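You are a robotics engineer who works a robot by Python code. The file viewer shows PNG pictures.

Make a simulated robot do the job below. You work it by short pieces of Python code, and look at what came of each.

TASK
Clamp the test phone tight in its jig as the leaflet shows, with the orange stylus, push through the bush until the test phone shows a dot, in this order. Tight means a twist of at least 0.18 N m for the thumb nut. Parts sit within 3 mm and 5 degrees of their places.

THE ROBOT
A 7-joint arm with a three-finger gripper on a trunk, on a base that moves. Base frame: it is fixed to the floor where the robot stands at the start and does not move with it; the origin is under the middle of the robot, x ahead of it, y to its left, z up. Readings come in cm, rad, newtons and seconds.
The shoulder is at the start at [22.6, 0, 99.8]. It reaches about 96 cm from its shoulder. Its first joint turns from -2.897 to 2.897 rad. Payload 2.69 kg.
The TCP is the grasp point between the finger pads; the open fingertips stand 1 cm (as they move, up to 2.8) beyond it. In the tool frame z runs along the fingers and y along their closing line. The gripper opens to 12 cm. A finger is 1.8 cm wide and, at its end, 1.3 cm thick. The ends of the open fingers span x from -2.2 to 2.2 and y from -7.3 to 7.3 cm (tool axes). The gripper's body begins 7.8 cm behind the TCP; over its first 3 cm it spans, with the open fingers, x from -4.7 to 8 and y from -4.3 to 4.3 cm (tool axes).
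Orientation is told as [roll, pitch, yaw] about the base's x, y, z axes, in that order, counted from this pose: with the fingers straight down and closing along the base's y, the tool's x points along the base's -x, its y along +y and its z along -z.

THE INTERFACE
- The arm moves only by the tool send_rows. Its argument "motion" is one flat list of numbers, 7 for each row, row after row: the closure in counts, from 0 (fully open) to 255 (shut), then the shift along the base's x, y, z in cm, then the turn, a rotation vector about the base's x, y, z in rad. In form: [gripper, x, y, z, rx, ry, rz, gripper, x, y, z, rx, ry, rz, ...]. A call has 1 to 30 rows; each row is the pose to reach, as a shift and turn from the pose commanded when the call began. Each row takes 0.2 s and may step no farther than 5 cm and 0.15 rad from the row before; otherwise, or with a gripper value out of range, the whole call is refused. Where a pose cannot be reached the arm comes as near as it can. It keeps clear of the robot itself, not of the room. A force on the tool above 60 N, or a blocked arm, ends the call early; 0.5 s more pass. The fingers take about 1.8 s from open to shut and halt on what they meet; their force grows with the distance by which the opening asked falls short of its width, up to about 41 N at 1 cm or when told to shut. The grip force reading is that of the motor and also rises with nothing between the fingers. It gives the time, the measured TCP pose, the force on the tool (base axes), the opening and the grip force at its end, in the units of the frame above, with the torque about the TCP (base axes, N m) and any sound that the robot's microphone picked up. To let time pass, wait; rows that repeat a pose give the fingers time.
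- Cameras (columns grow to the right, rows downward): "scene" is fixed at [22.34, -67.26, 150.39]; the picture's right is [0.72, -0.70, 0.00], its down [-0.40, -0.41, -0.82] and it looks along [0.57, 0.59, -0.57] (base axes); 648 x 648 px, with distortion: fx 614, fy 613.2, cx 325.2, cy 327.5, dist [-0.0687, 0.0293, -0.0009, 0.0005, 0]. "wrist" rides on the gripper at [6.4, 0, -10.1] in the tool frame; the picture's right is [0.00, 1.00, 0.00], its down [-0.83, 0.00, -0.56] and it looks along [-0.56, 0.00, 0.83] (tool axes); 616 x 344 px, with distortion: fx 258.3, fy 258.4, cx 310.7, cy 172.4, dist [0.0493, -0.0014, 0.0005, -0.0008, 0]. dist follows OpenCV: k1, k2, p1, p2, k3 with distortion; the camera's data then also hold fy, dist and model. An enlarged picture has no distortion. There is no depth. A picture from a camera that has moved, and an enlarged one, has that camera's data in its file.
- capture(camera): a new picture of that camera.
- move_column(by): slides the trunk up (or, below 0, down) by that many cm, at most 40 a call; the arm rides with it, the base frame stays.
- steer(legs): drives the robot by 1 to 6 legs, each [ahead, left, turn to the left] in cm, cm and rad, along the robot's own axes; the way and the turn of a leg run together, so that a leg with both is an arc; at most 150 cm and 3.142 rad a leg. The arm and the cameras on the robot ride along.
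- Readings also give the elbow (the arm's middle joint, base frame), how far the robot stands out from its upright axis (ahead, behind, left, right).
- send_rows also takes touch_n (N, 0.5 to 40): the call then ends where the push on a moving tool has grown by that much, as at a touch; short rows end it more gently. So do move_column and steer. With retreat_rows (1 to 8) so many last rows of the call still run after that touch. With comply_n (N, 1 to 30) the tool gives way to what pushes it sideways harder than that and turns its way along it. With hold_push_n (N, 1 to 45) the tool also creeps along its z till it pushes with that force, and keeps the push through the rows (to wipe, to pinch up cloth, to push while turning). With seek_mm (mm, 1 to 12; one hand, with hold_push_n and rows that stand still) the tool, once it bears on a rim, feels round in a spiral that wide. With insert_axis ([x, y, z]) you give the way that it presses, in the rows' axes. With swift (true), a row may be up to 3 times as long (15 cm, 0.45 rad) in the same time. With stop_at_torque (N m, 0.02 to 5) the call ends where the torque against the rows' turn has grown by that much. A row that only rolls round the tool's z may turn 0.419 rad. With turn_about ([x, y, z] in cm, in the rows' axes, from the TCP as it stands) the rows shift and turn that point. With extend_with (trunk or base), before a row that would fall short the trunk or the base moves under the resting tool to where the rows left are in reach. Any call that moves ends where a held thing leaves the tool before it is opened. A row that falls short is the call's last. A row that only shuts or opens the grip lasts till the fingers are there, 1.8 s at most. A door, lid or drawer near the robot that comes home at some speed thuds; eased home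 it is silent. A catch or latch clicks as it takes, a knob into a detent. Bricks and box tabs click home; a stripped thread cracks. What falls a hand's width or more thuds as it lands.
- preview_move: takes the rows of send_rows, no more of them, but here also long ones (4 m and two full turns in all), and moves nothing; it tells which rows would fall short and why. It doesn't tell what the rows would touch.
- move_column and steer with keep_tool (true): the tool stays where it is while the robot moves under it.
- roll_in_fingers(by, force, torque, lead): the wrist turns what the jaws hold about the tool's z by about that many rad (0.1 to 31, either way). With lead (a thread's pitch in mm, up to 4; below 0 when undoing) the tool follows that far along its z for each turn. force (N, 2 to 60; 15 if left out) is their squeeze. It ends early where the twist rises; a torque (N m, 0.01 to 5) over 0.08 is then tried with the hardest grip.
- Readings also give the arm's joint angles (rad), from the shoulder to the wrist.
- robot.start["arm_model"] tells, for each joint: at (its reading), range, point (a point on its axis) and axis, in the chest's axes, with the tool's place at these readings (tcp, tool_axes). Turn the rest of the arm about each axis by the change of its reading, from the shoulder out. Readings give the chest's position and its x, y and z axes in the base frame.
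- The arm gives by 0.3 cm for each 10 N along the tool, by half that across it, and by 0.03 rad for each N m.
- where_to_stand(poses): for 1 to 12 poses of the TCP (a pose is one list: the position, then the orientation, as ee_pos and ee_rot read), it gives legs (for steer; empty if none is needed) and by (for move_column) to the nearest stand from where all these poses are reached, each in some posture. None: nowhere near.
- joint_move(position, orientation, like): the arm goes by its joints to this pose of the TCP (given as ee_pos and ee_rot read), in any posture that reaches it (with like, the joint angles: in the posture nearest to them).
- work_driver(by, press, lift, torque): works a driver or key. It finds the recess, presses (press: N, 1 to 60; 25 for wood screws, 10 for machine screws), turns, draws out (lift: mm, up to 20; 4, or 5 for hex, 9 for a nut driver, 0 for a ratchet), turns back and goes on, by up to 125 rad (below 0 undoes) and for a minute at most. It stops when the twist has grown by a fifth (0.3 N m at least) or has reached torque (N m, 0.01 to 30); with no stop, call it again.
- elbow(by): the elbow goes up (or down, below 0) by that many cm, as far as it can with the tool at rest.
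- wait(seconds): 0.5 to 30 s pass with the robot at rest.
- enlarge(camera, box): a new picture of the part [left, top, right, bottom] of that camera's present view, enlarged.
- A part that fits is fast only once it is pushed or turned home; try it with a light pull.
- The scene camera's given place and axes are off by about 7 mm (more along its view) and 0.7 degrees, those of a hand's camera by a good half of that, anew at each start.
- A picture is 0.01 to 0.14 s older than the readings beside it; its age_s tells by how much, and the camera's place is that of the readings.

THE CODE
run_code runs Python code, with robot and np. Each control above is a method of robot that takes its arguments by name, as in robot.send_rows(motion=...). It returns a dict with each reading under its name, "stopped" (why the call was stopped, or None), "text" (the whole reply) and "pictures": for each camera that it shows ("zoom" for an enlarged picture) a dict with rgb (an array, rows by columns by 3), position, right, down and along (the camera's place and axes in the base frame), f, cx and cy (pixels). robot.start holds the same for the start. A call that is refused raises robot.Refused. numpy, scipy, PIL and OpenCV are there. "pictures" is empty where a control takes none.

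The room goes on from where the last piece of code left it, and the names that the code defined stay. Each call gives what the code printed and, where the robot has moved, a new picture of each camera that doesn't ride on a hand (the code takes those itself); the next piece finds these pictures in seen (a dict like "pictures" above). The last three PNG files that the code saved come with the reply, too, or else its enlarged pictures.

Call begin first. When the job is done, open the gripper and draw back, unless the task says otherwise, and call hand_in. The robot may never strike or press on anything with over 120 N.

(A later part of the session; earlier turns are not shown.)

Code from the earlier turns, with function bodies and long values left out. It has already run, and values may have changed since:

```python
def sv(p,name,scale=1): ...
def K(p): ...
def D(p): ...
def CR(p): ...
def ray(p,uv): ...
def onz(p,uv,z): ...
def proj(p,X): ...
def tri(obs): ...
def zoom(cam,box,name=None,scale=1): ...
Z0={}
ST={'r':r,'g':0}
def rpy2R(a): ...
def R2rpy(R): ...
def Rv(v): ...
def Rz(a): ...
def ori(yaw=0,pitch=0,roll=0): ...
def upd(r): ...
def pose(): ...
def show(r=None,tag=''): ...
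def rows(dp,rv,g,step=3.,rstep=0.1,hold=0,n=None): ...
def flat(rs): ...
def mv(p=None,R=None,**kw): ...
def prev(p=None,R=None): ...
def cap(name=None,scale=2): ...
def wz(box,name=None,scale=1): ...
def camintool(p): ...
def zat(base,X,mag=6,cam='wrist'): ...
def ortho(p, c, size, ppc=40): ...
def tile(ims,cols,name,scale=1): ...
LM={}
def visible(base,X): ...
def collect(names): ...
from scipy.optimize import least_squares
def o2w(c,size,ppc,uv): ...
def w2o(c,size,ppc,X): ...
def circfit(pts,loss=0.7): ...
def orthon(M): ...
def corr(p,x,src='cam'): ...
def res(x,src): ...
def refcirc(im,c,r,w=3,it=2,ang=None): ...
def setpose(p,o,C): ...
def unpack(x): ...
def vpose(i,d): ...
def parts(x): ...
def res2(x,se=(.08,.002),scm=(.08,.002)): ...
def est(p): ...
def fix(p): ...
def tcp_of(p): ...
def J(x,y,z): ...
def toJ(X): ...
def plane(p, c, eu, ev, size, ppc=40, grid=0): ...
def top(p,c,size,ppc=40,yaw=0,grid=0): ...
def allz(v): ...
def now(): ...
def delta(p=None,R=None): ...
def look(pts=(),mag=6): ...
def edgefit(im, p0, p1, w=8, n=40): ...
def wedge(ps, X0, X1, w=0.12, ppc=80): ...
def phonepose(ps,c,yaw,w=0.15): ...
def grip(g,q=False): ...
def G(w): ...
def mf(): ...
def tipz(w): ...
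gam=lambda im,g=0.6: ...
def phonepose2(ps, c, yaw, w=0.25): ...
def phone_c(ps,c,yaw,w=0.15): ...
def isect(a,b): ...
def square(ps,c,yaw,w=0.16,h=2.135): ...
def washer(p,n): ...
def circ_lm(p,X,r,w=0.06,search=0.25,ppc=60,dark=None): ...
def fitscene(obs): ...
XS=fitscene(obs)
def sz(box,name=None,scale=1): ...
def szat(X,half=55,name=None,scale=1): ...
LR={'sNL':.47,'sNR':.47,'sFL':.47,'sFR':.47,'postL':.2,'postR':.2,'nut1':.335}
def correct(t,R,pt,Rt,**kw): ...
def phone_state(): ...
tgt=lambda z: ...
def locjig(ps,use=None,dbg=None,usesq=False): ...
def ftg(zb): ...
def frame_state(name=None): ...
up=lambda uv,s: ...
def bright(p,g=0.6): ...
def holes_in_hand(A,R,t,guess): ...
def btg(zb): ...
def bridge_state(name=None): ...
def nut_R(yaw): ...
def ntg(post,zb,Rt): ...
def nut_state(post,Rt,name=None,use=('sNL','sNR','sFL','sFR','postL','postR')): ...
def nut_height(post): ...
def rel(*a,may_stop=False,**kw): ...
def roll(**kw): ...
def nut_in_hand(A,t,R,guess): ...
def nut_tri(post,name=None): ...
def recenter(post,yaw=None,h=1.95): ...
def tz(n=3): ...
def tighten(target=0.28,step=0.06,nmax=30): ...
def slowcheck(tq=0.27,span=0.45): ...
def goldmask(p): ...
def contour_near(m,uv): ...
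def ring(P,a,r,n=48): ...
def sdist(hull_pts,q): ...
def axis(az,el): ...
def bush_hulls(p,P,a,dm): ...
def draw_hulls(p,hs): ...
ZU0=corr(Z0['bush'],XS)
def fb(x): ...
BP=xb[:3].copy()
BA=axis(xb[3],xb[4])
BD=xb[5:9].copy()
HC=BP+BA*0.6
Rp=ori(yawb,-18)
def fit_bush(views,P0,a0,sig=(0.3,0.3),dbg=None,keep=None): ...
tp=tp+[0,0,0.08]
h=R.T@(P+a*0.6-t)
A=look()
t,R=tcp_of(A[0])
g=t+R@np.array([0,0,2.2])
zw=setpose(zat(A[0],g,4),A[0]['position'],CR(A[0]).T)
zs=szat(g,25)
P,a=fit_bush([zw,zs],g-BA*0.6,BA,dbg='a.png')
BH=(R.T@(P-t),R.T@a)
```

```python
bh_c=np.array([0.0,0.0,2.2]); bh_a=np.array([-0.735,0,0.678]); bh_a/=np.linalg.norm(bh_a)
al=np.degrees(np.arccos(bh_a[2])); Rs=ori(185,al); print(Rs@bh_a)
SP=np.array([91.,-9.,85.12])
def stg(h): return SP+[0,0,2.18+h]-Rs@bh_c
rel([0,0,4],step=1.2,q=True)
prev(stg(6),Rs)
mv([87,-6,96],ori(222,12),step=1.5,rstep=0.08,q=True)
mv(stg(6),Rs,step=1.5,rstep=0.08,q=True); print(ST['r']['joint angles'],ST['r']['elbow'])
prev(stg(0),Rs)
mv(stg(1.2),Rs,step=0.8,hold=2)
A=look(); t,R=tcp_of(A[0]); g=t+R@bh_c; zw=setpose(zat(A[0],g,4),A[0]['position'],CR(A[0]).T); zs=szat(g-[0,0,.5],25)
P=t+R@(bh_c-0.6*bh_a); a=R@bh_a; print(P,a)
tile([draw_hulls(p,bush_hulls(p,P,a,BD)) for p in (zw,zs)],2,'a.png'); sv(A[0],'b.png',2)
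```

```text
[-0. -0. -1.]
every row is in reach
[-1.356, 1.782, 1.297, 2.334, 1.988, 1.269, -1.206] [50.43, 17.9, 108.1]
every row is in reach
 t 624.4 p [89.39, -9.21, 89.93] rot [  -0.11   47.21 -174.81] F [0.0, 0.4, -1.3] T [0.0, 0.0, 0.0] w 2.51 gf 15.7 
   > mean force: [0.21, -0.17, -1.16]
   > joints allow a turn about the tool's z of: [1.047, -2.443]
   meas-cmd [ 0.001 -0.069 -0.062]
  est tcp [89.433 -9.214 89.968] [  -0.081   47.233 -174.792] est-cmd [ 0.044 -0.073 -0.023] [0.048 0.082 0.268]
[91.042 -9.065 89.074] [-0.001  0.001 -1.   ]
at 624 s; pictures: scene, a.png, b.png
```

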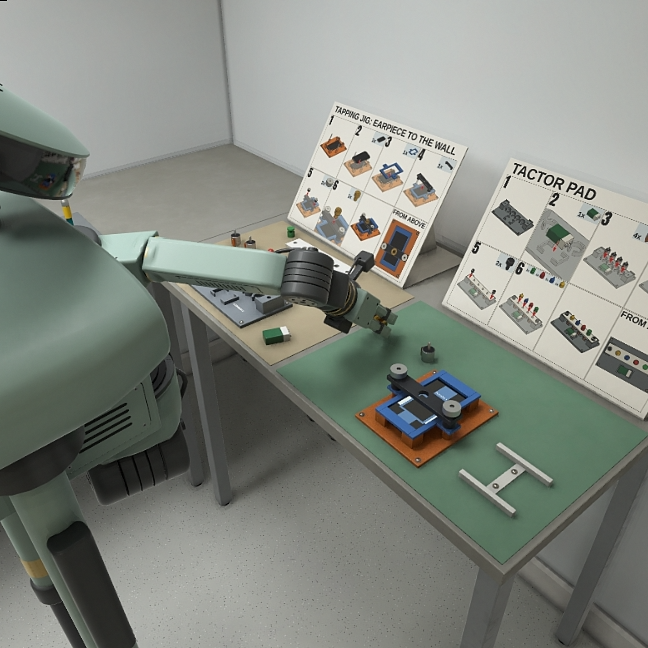

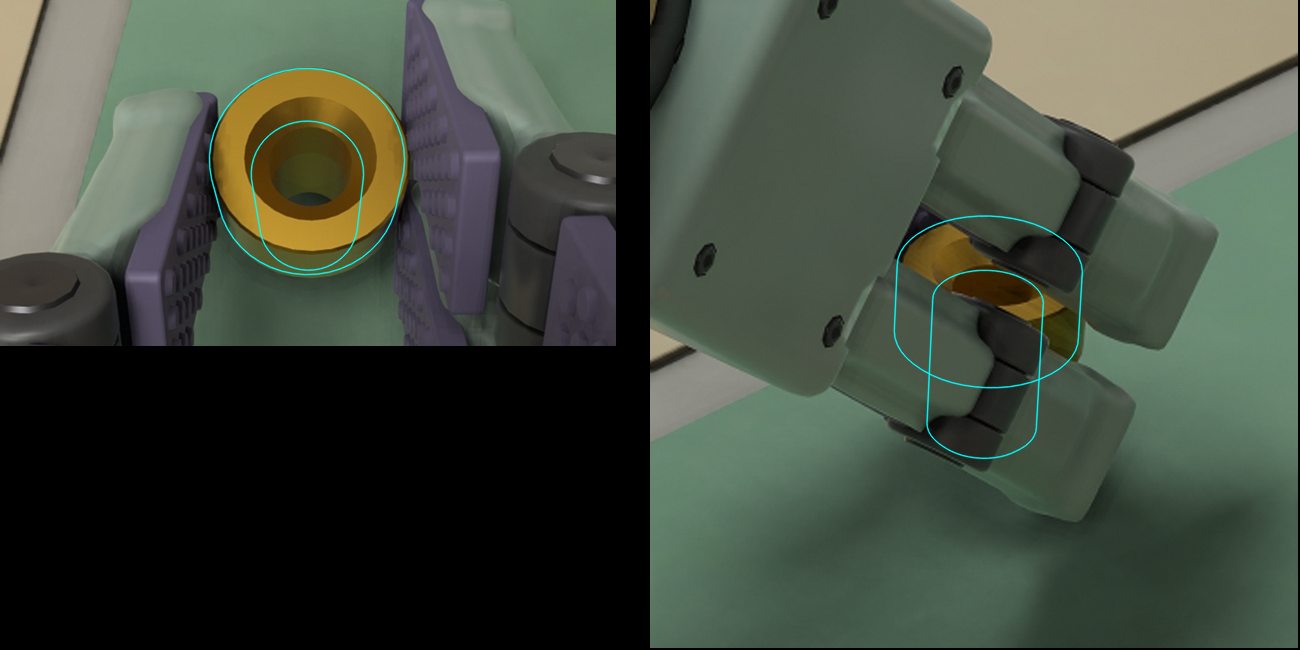

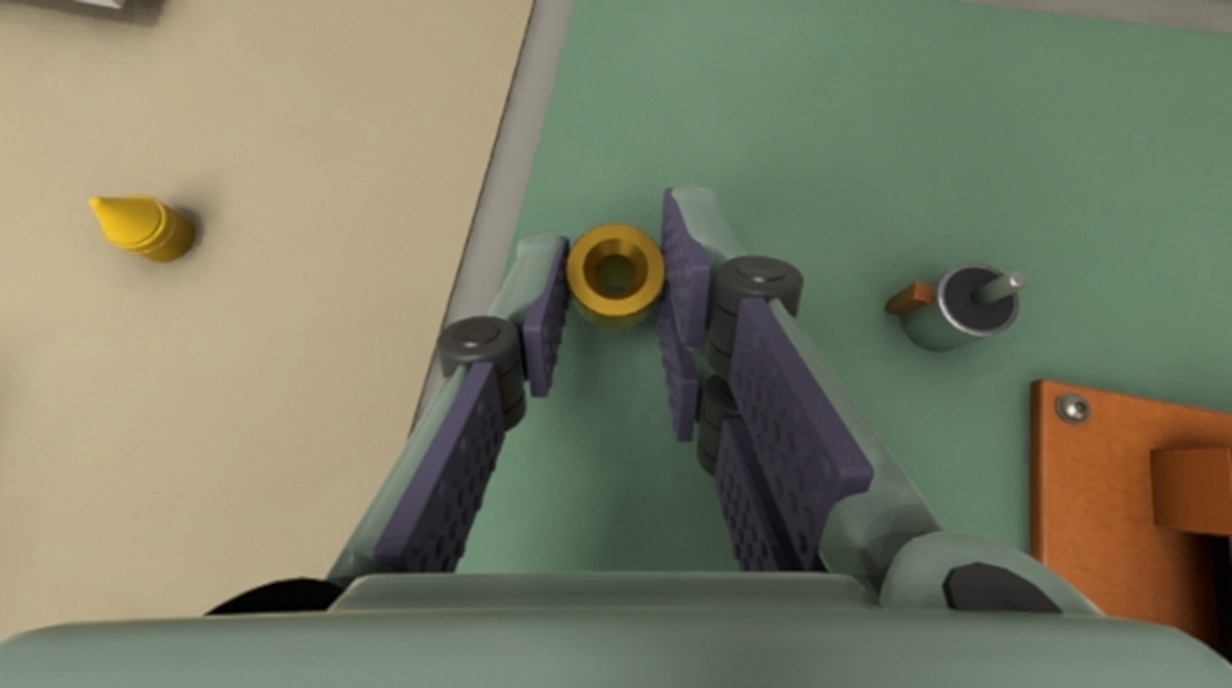

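```python
rel([0,0,-0.85],step=0.15,touch_n=2,q=True); f0=mf(); print(f0)
for k in range(10):
    rel([0,0,-0.06],q=True); f=mf(); print(now()[0],f)
    if f[2]-f0[2]>0.8: break
A=look([(g-[0,0,1.2],4)]); sv(A[1],'a.png',1.4); szat(g,30,'b.png',1.2)
```

```text
[ 0.13  0.09 -0.77]
[89.399 -9.232 89.026] [ 0.22 -0.14 -0.14]
[89.399 -9.232 89.026] [ 0.    0.27 -0.5 ]
[89.399 -9.231 89.026] [-0.28 -0.24 -0.56]
[89.441 -9.209 88.876] [-0.01  0.17 -0.26]
[89.456 -9.214 88.805] [0.21 0.03 1.55]
  est tcp [89.456 -9.214 88.805] [  -0.065   47.329 -174.75 ] est-cmd [ 0.067 -0.073 -0.036] [ 0.045 -0.015  0.298]
at 634 s; pictures: scene, a.png, b.png
```

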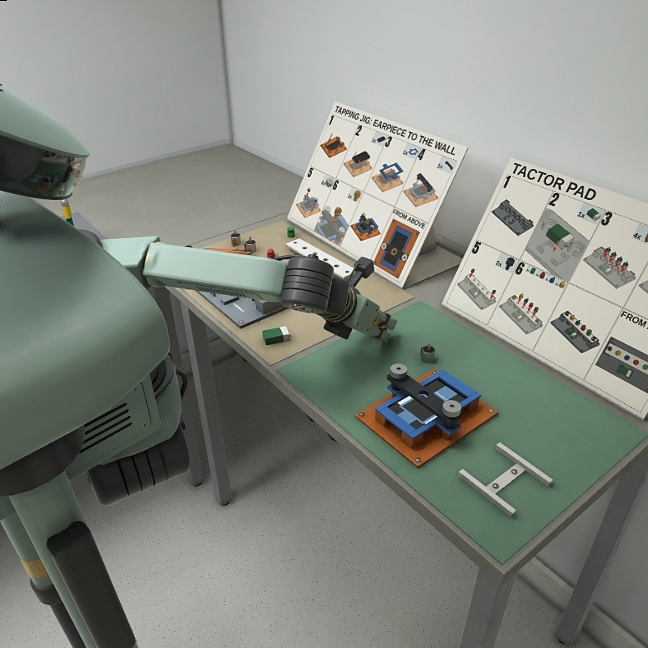

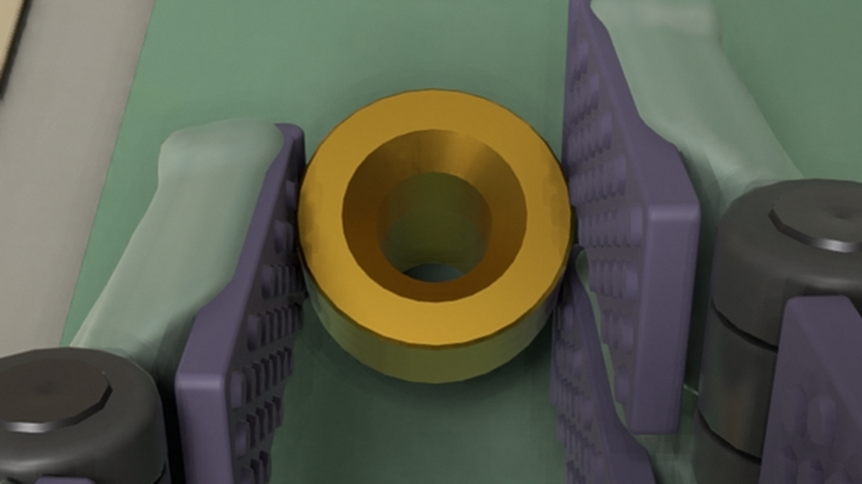

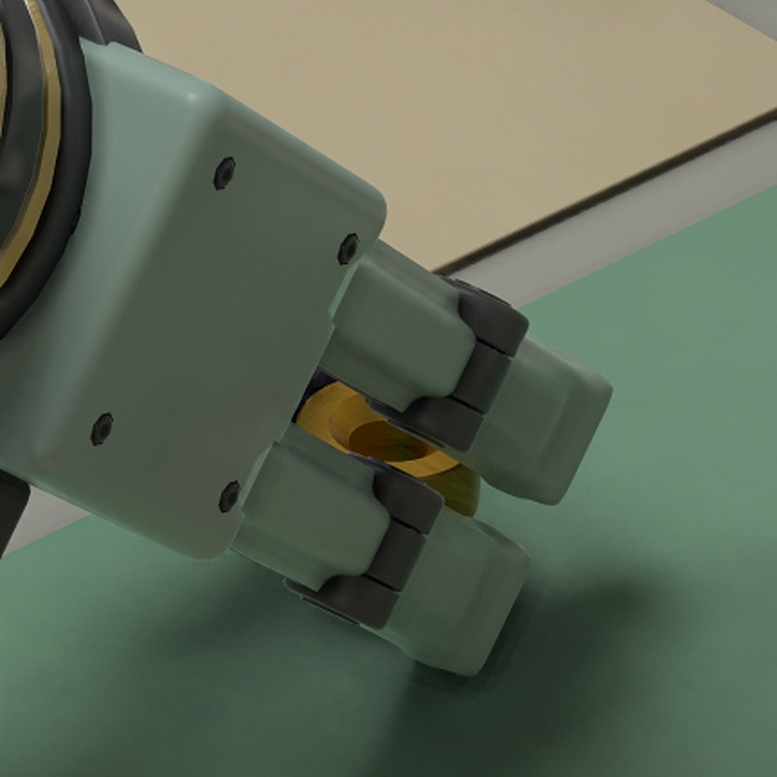

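```python
grip(G(2.9),True); grip(G(4.2),True)
rel(-Rs[:,2]*3+[0,0,1],step=0.5,touch_n=3,q=True); rel([0,0,3],step=1,q=True)
zs=szat(SP+[0,0,1.5],25,'a.png',1.2)
Rv_=ori(174,0)
mv([91.05,-9.07,96],Rv_,step=1.5,q=True); mv([91.05,-9.07,92.5],Rv_,step=1,hold=2,q=True)
BT0=np.array([91.05,-9.07,87.9])
A=look([(BT0,4)]); t,R=tcp_of(A[0]); X,rr,e_=circ_lm(A[1],BT0,.85,search=0.4); print(X,rr,e_,R.T@(X-t)); print(circ_lm(zs,BT0,.85,search=0.4))
sv(A[1],'b.png',1.5)
```

```text
est tcp [91.077 -9.234 92.466] [ -0.218   0.114 174.027] est-cmd [ 0.027 -0.164 -0.034] [ 0.205 -0.136  0.027]
[91.03  -9.113 87.9  ] 0.8628136332217697 0.002542655601162025 [-0.069 -0.098  4.566]
(array([91.057, -9.062, 87.9  ]), np.float64(0.8580199628682649), np.float64(0.003389971593660057))
at 643 s; pictures: scene, a.png, b.png
```

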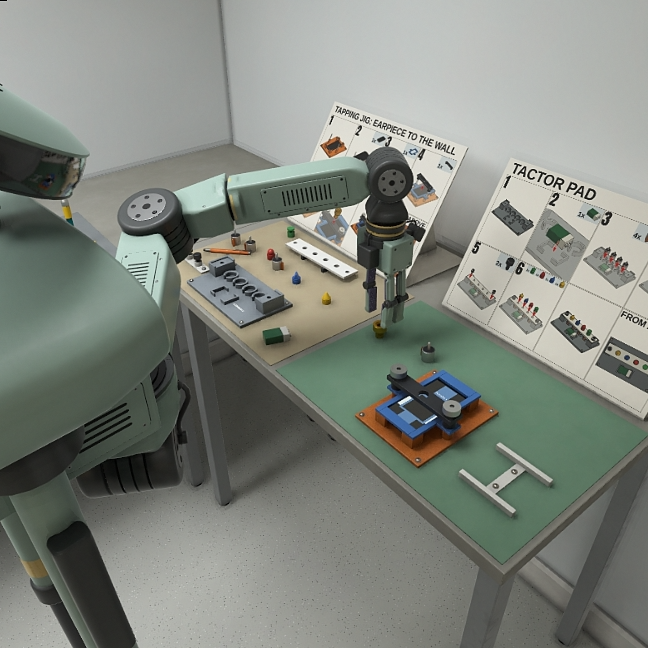

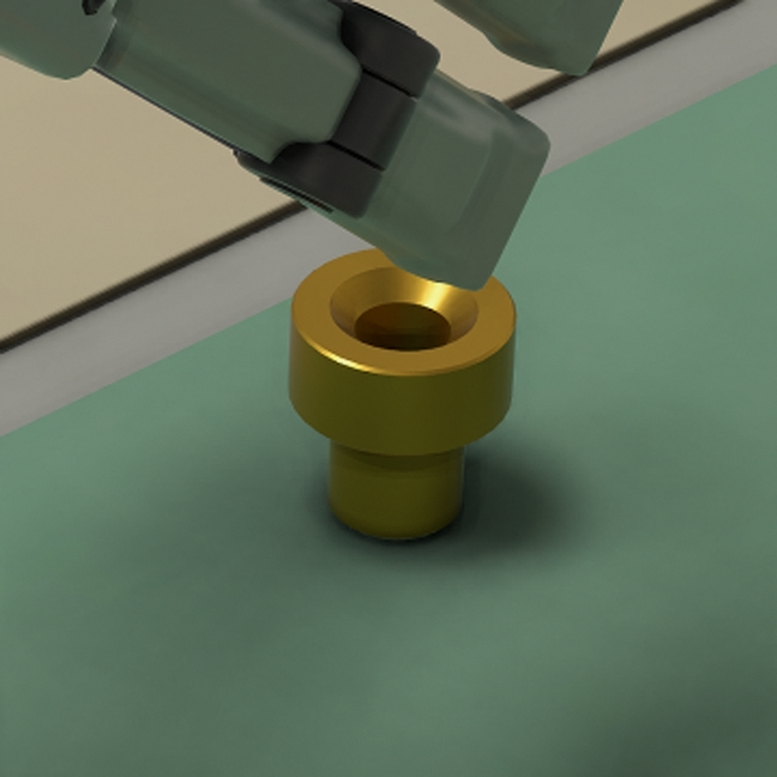

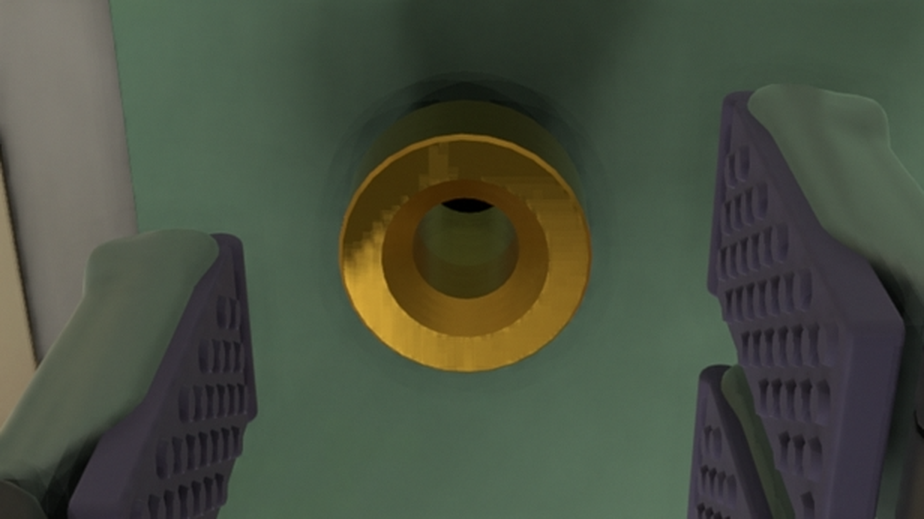

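```python
off=(X-t)-R@[0,0.05,0]
rel([off[0]*0.7,off[1]*0.7,-(t[2]-89.85)+0.8],step=0.5,touch_n=2,hold=1,q=True)
A=look([(BT0,4)]); t,R=tcp_of(A[0]); X,rr,e_=circ_lm(A[1],BT0,.86,search=0.3); print(R.T@(X-t))
off=(X-t)-R@[0,0.05,0]
rel([off[0]*0.5,off[1]*0.5,-(t[2]-89.83)],step=0.3,touch_n=2,hold=1,q=True)
grip(G(3.0),True); grip(G(1.95)); print(mf())
A=look([(BT0,4)]); t,R=tcp_of(A[0]); X,rr,e_=circ_lm(A[1],BT0,.86,search=0.3); UT=R.T@(X-t); Rn0=R.copy(); print(UT,rr)
rel([0,0,9],step=1.2,q=True)
Rt=nut_R(216)
def utg(zb): return np.array([LM['bH'][0],LM['bH'][1],zb+2.78])-Rt@UT
mv(utg(94.5),Rt,step=1.5,q=True); mv(utg(91.3),Rt,step=0.6,hold=2)
def bush_tri(name=None):
    A=locjig(look(),['sNL','sNR','sFL','sFR']); t,R=tcp_of(A[0]); X0=t+R@UT
    zs=szat(X0-[0,0,1.5],35,name,1.4); zw=setpose(zat(A[0],X0,5),A[0]['position'],CR(A[0]).T)
    Xs,r1,_=circ_lm(zs,X0,.86,search=0.3); Xw,r2,_=circ_lm(zw,X0,.86,search=0.2)
    X,e2=tri([(zs,proj(zs,Xs)),(zw,proj(zw,Xw))]); a=R@Rn0.T@np.array([0,0,-1.]); er=X+a*2.78-LM['bH']
    print('  bush tip-hole',er,e2,'in hand',R.T@(X-t),round(r1,3),round(r2,3)); 
    tile([draw_hulls(p,bush_hulls(p,X,a,BD)) for p in (zw,zs)],2,'a.png')
    return t,R,er
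t,R,er=bush_tri('b.png')
```

```text
est tcp [91.141 -9.086 90.713] [ -0.154   0.137 173.98 ] est-cmd [ 0.121 -0.135  0.029] [ 0.139 -0.152 -0.019]
[-0.101  0.06   2.813]
 t 647.1 p [91.13, -9.03, 89.84] rot [ -0.11   0.11 174.01] F [1.0, -0.4, 0.1] T [0.03, 0.02, 0.01] w 2.53 gf 19.0 
   > mean force: [0.41, 0.21, -0.16]
   > joints allow a turn about the tool's z of: [3.491, -2.443]
[0.02 0.02 0.11]
  est tcp [91.06  -9.04  89.814] [ -0.162   0.131 173.991] est-cmd [ 0.087 -0.094  0.013] [ 0.147 -0.147 -0.009]
[-0.117  0.077  1.913] 0.8620015558435095
 t 655.4 p [79.35, -27.89, 95.82] rot [  -0.11    0.29 -143.76] F [0.5, -1.9, -0.1] T [0.04, 0.0, 0.01] w 2.53 gf 18.8 
   > mean force: [-0.33, -0.01, -1.2]
   > joints allow a turn about the tool's z of: [4.887, -1.222]
   meas-cmd [ 0.119 -0.059 -0.174]
  est tcp [ 79.307 -27.877  95.852] [  -0.174    0.28  -143.736] est-cmd [ 0.076 -0.046 -0.142] [ 0.098 -0.114  0.264]
  locjig ['sNL', 'sNR', 'sFR'] [-0.031 -0.048  0.05 ] [-0.01   0.025  0.034] maxres 0.005
  bush tip-hole [ 0.081 -0.085  0.946] [0.012, 0.012] in hand [-0.087  0.088  1.85 ] 0.858 0.862
at 655 s; pictures: scene, b.png, a.png
```

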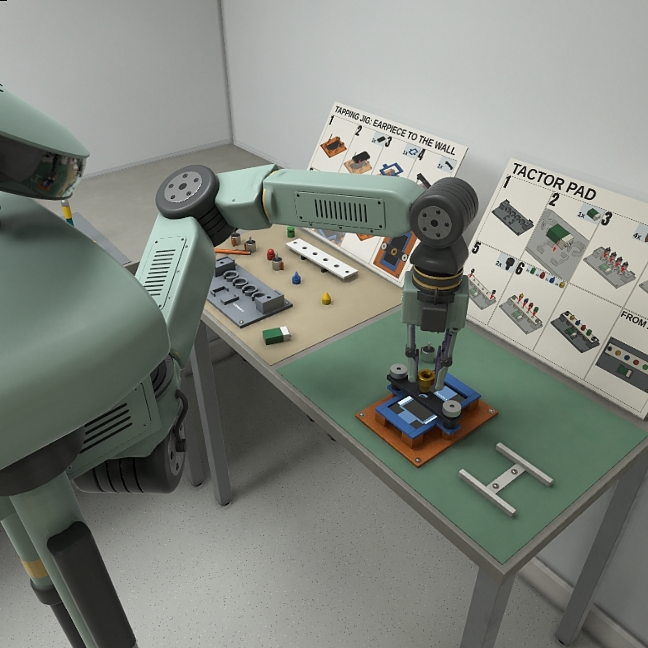

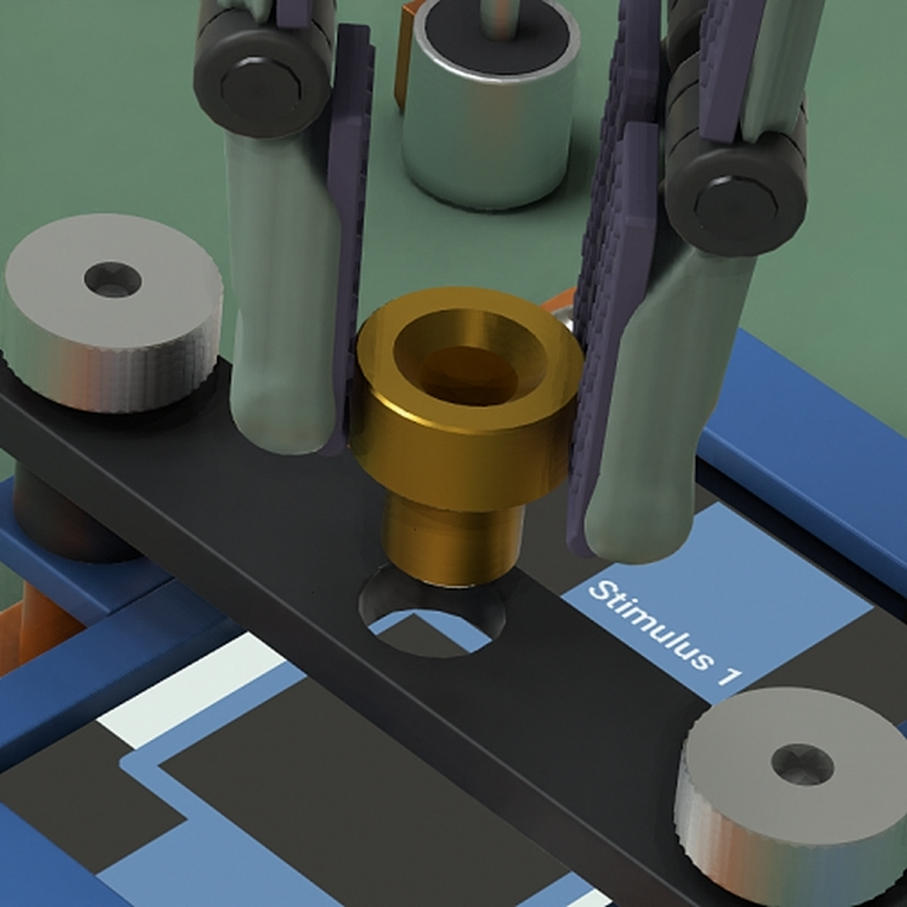

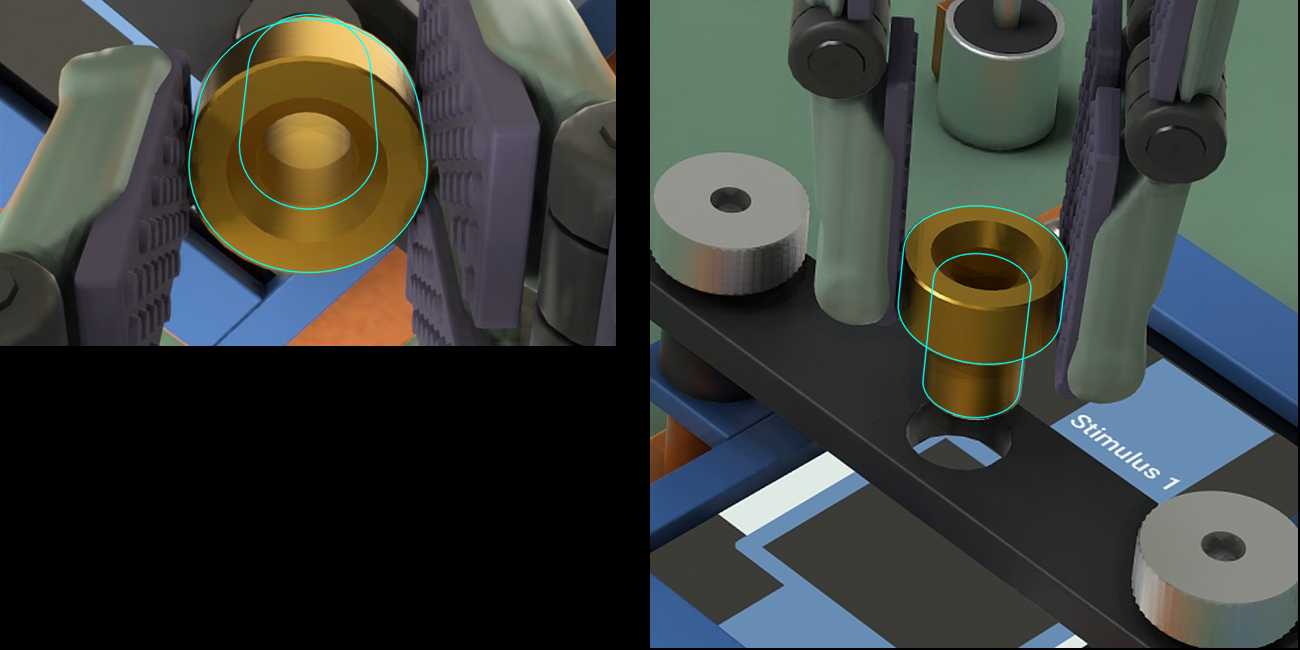

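```python
UT=np.array([-0.087,0.085,1.86])
zs=szat(LM['bH'],25); X,rr,e_=circ_lm(bright(zs),LM['bH'],.84,search=0.15); print(X-LM['bH'],rr,e_)
rel([-er[0]*0.5,-er[1]*0.5,-0.6],step=0.15,hold=2,q=True)
t,R,er=bush_tri('b.png')
if np.linalg.norm(er[:2])>0.06:
    rel([-er[0]*0.4,-er[1]*0.4,-0.15],step=0.15,hold=2,q=True); t,R,er=bush_tri('b.png')
```

```text
[-0.008 -0.008  0.   ] 0.8374469365431736 0.006320486824796608
  est tcp [ 79.319 -27.891  95.439] [  -0.054    0.217 -143.749] est-cmd [ 0.128 -0.103  0.045] [-0.036 -0.133  0.25 ]
  locjig ['sNL', 'sNR', 'sFR'] [-0.083  0.019 -0.047] [0.017 0.026 0.035] maxres 0.006
  bush tip-hole [ 0.046 -0.038  0.437] [0.015, 0.015] in hand [-0.085  0.092  1.848] 0.858 0.858
at 657 s; pictures: scene, b.png, a.png
```

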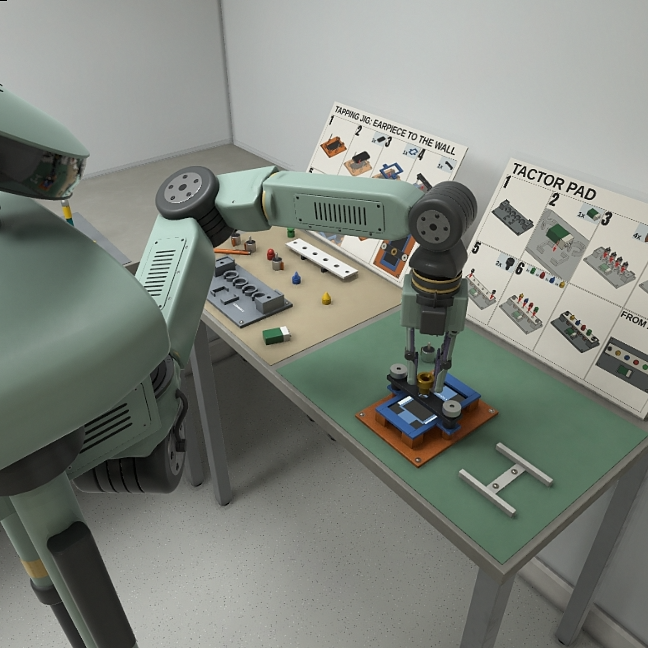

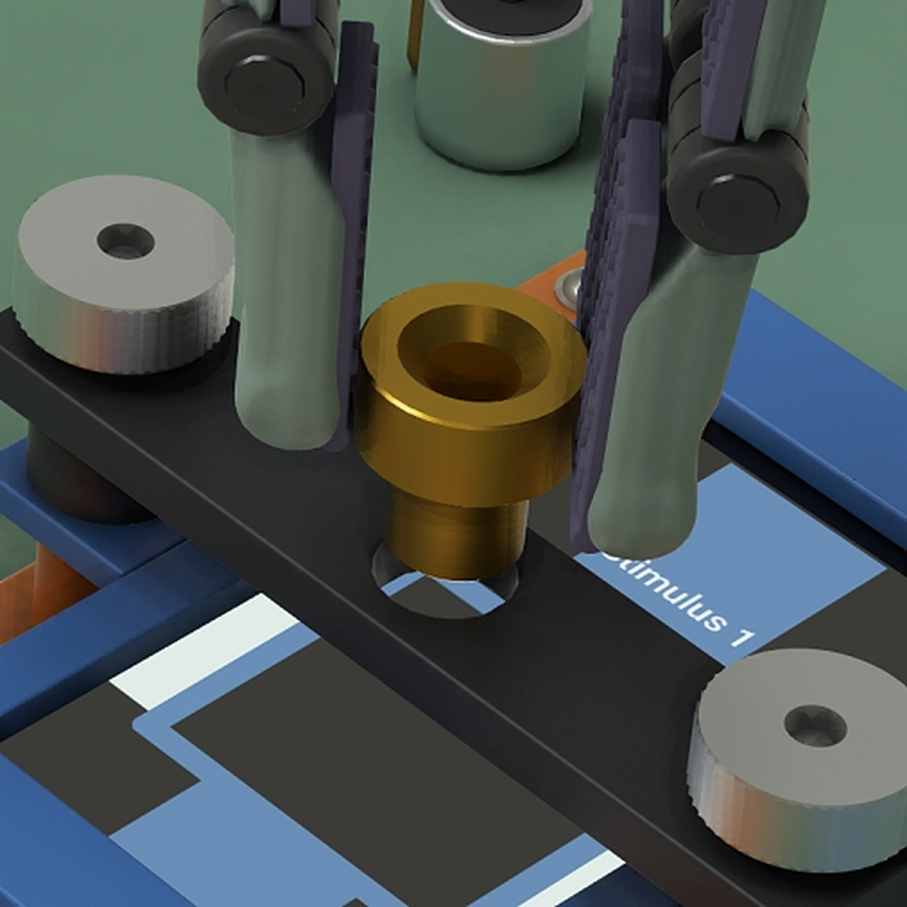

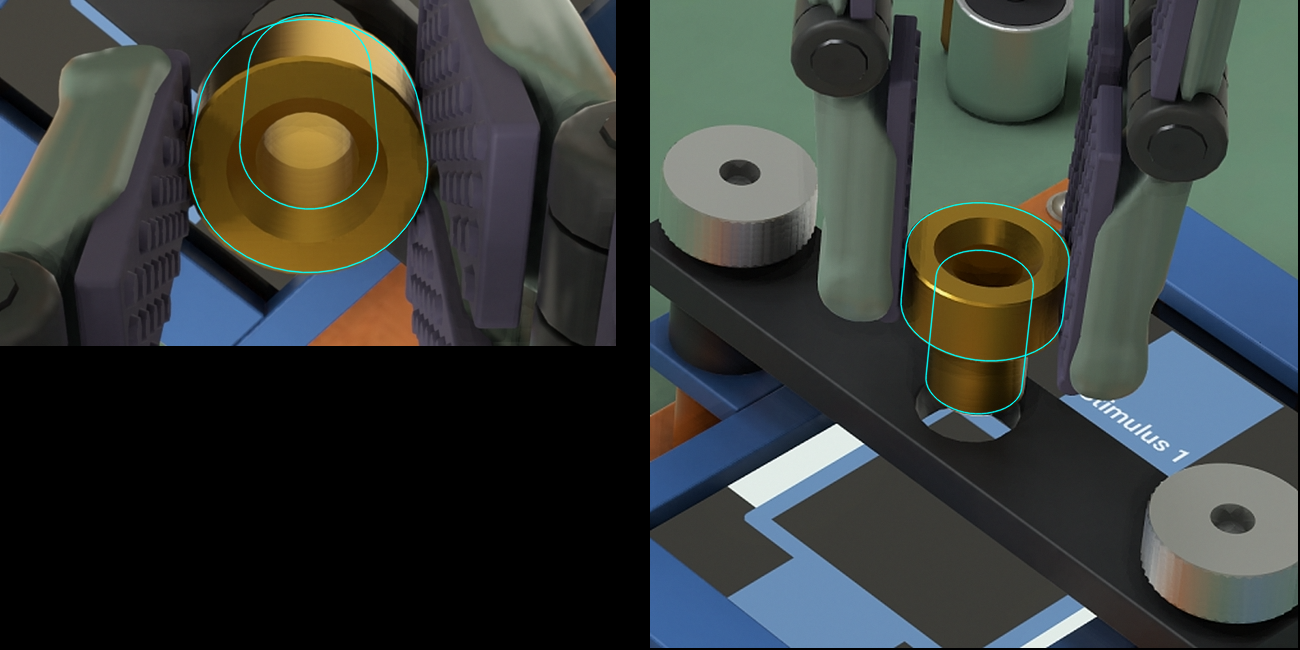

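```python
r=rel([-0.04,0.035,-1.0],step=0.07,touch_n=3,hold=1,may_stop=True); print(mf())
t,R,er=bush_tri('b.png')
if not r['stopped']:
    r=rel([-er[0]*0.3,-er[1]*0.3,-(er[2]+1.58)-0.2],step=0.06,touch_n=3,may_stop=True); print(mf())
    t,R,er=bush_tri('b.png')
```

```text
t 660.5 p [79.17, -27.91, 94.4] rot [   0.      0.29 -143.76] F [-0.2, -0.1, -0.4] T [-0.04, -0.01, -0.02] w 2.53 gf 18.3 
   > joints allow a turn about the tool's z of: [4.887, -1.222]
   meas-cmd [ 0.02  -0.157  0.006]
[ 0.19 -0.1  -0.64]
  est tcp [ 79.183 -27.907  94.403] [  -0.157    0.221 -143.774] est-cmd [ 0.032 -0.154  0.01 ] [ 0.049 -0.075  0.226]
  locjig ['sNL', 'sNR', 'sFR'] [ 0.027  0.085 -0.01 ] [0.005 0.026 0.04 ] maxres 0.016
  bush tip-hole [ 0.009  0.018 -0.57 ] [0.009, 0.009] in hand [-0.089  0.086  1.857] 0.857 0.857
 t 665.9 p [79.27, -27.88, 93.3] rot [  -0.11    0.29 -143.76] F [0.0, 1.3, -0.3] T [0.02, 0.01, 0.03] w 2.53 gf 19.1 STOP:stopped in row 19: the force on the tool changed by as much as was asked; the commanded pose now lies on the row's line, as far along as the tool got
   > joints allow a turn about the tool's z of: [4.887, -1.222]
   > heard: snap
   > stopped in row 19: the force on the tool changed by as much as was asked; the commanded pose now lies on the row's line, as far along as the tool got
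   meas-cmd [ 0.061  0.013 -0.036]
[-2.05 -0.88 -0.09]
  est tcp [ 79.21  -27.889  93.335] [  -0.15     0.15  -143.724] est-cmd [ 0.001  0.004 -0.001] [-0.072  0.064 -0.01 ]
  locjig ['sNL', 'sNR', 'sFR'] [-0.008  0.049  0.072] [-0.002  0.017 -0.008] maxres 0.007
  bush tip-hole [ 0.     0.003 -1.547] [0.009, 0.009] in hand [-0.084  0.085  1.848] 0.857 0.858
at 667 s; pictures: scene, b.png, a.png
```

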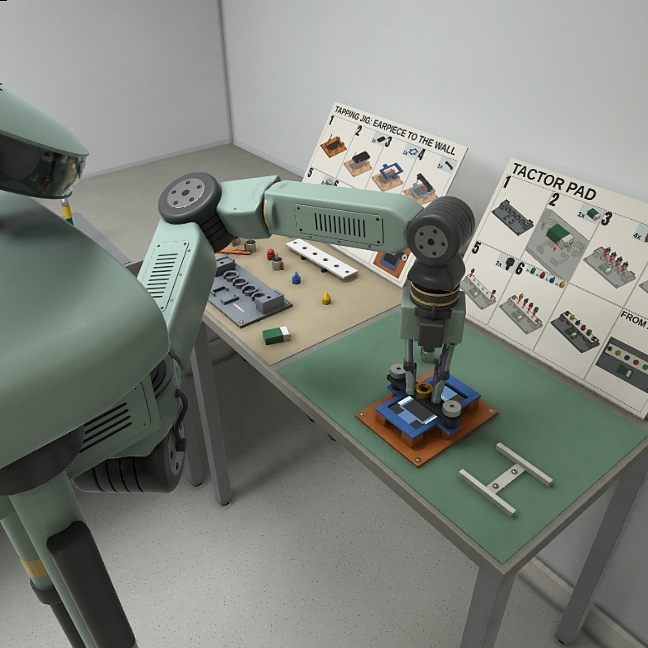

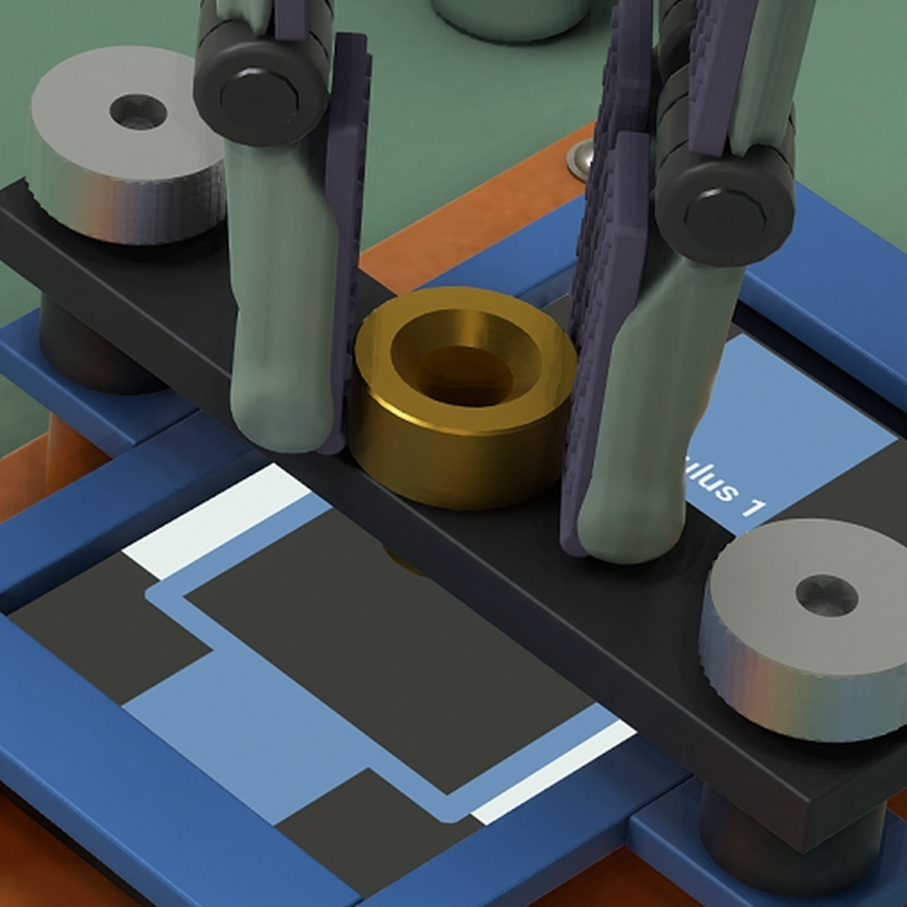

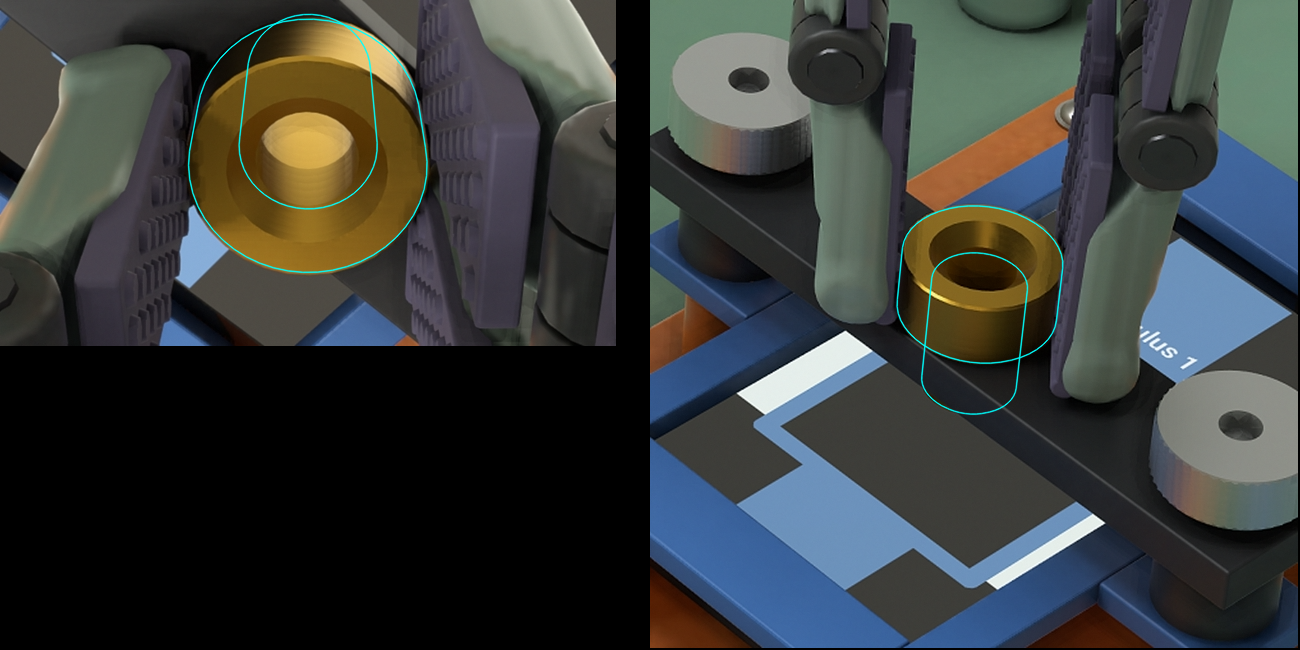

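```python
for k in range(4):
    r=rel([0,0,-0.07],q=True); f=mf(); print(f,[l for l in r['text'].split('\n') if 'heard' in l])
    if f[2]>5: break
t,R,er=bush_tri()
for k in range(8):
    r=rel([0,0,0.06],q=True); f=mf(); print(f,[l for l in r['text'].split('\n') if 'heard' in l])
    if f[2]<-1.8: break
t,R,er=bush_tri()
```

```text
[-0.29 -0.25  2.57] []
[-0.33 -0.3   2.3 ] []
[-2.29  1.77  5.23] []
  est tcp [ 79.209 -27.892  93.335] [  -0.176    0.251 -143.715] est-cmd [0.    0.002 0.209] [ 0.009 -0.002 -0.   ]
  locjig ['sNL', 'sNR', 'sFR'] [-0.009  0.051  0.075] [-0.008  0.031  0.004] maxres 0.015
  bush tip-hole [ 0.     0.006 -1.546] [0.011, 0.011] in hand [-0.084  0.086  1.85 ] 0.858 0.858
[-2.13 -1.85  2.54] []
[-2.14 -1.74  2.17] []
[-0.21 -0.56  0.05] []
[ 0.06 -0.23 -0.08] []
[-0.04 -0.34 -2.94] []
  est tcp [ 79.21  -27.89   93.336] [  -0.156    0.247 -143.717] est-cmd [ 0.002  0.003 -0.09 ] [-0.01  -0.01  -0.002]
  locjig ['sNL', 'sNR', 'sFR'] [-0.009  0.051  0.074] [-0.009  0.028 -0.001] maxres 0.014
  bush tip-hole [ 0.003  0.005 -1.545] [0.01, 0.01] in hand [-0.084  0.087  1.849] 0.857 0.858
at 678 s; pictures: scene, a.png
```

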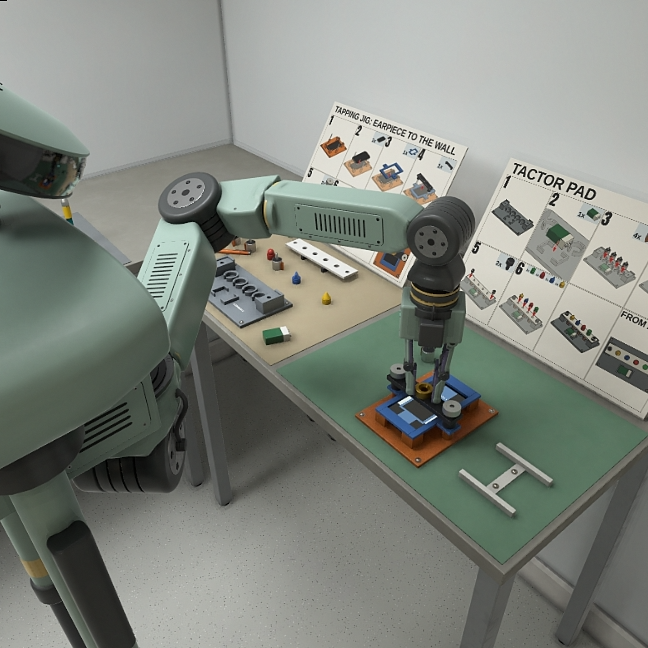

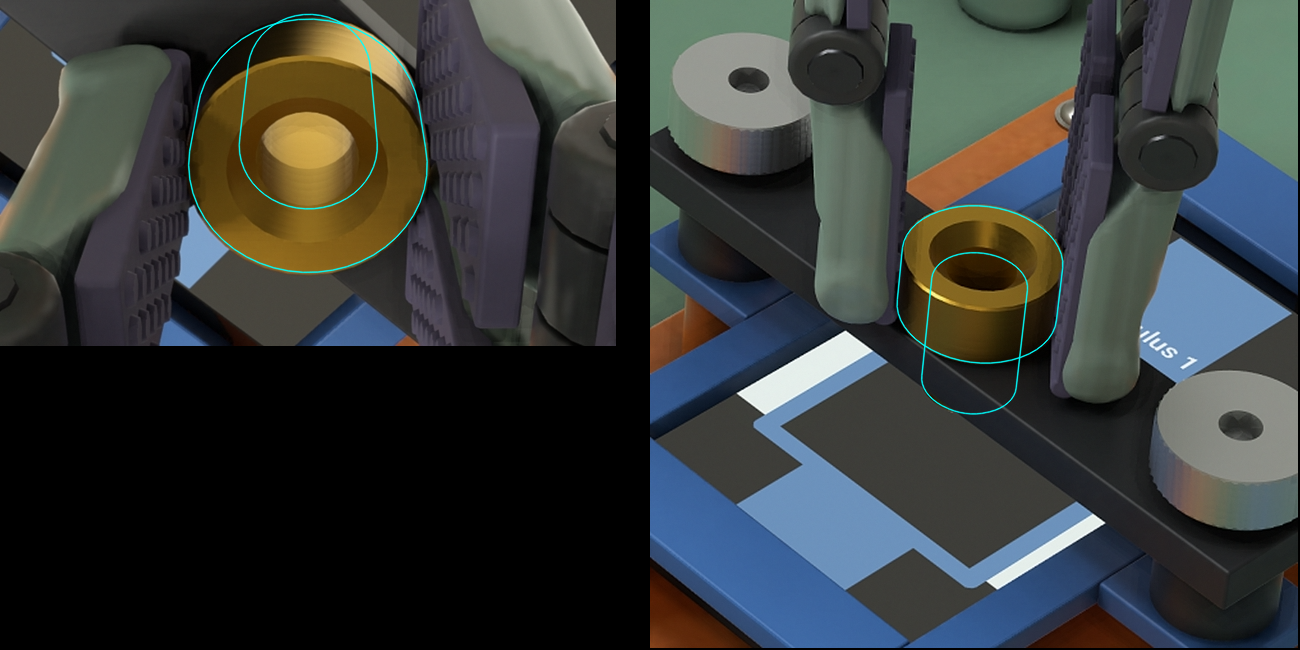

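```python
rel([0,0,-0.08],q=True); grip(G(3.5),True)
rel([0,0,7],step=1,touch_n=4,q=True)
LM['bush']=LM['bH']+[0.002,0.005,1.235]; LR['bush']=.858; del LR['bH'],LR['postL'],LR['postR']
zs=szat(J(-1,0,89),60,'a.png',1.4); print(circ_lm(zs,LM['bush'],.858)[0]-LM['bush'])
ZS=corr(Z0['stylus'],XS); sv(ZS,'b.png',1.5)
sz([160,200,310,350],'c.png',1.4)
```

```text
[ 0.009 -0.003  0.   ]
at 682 s; pictures: scene, a.png, b.png, c.png
```

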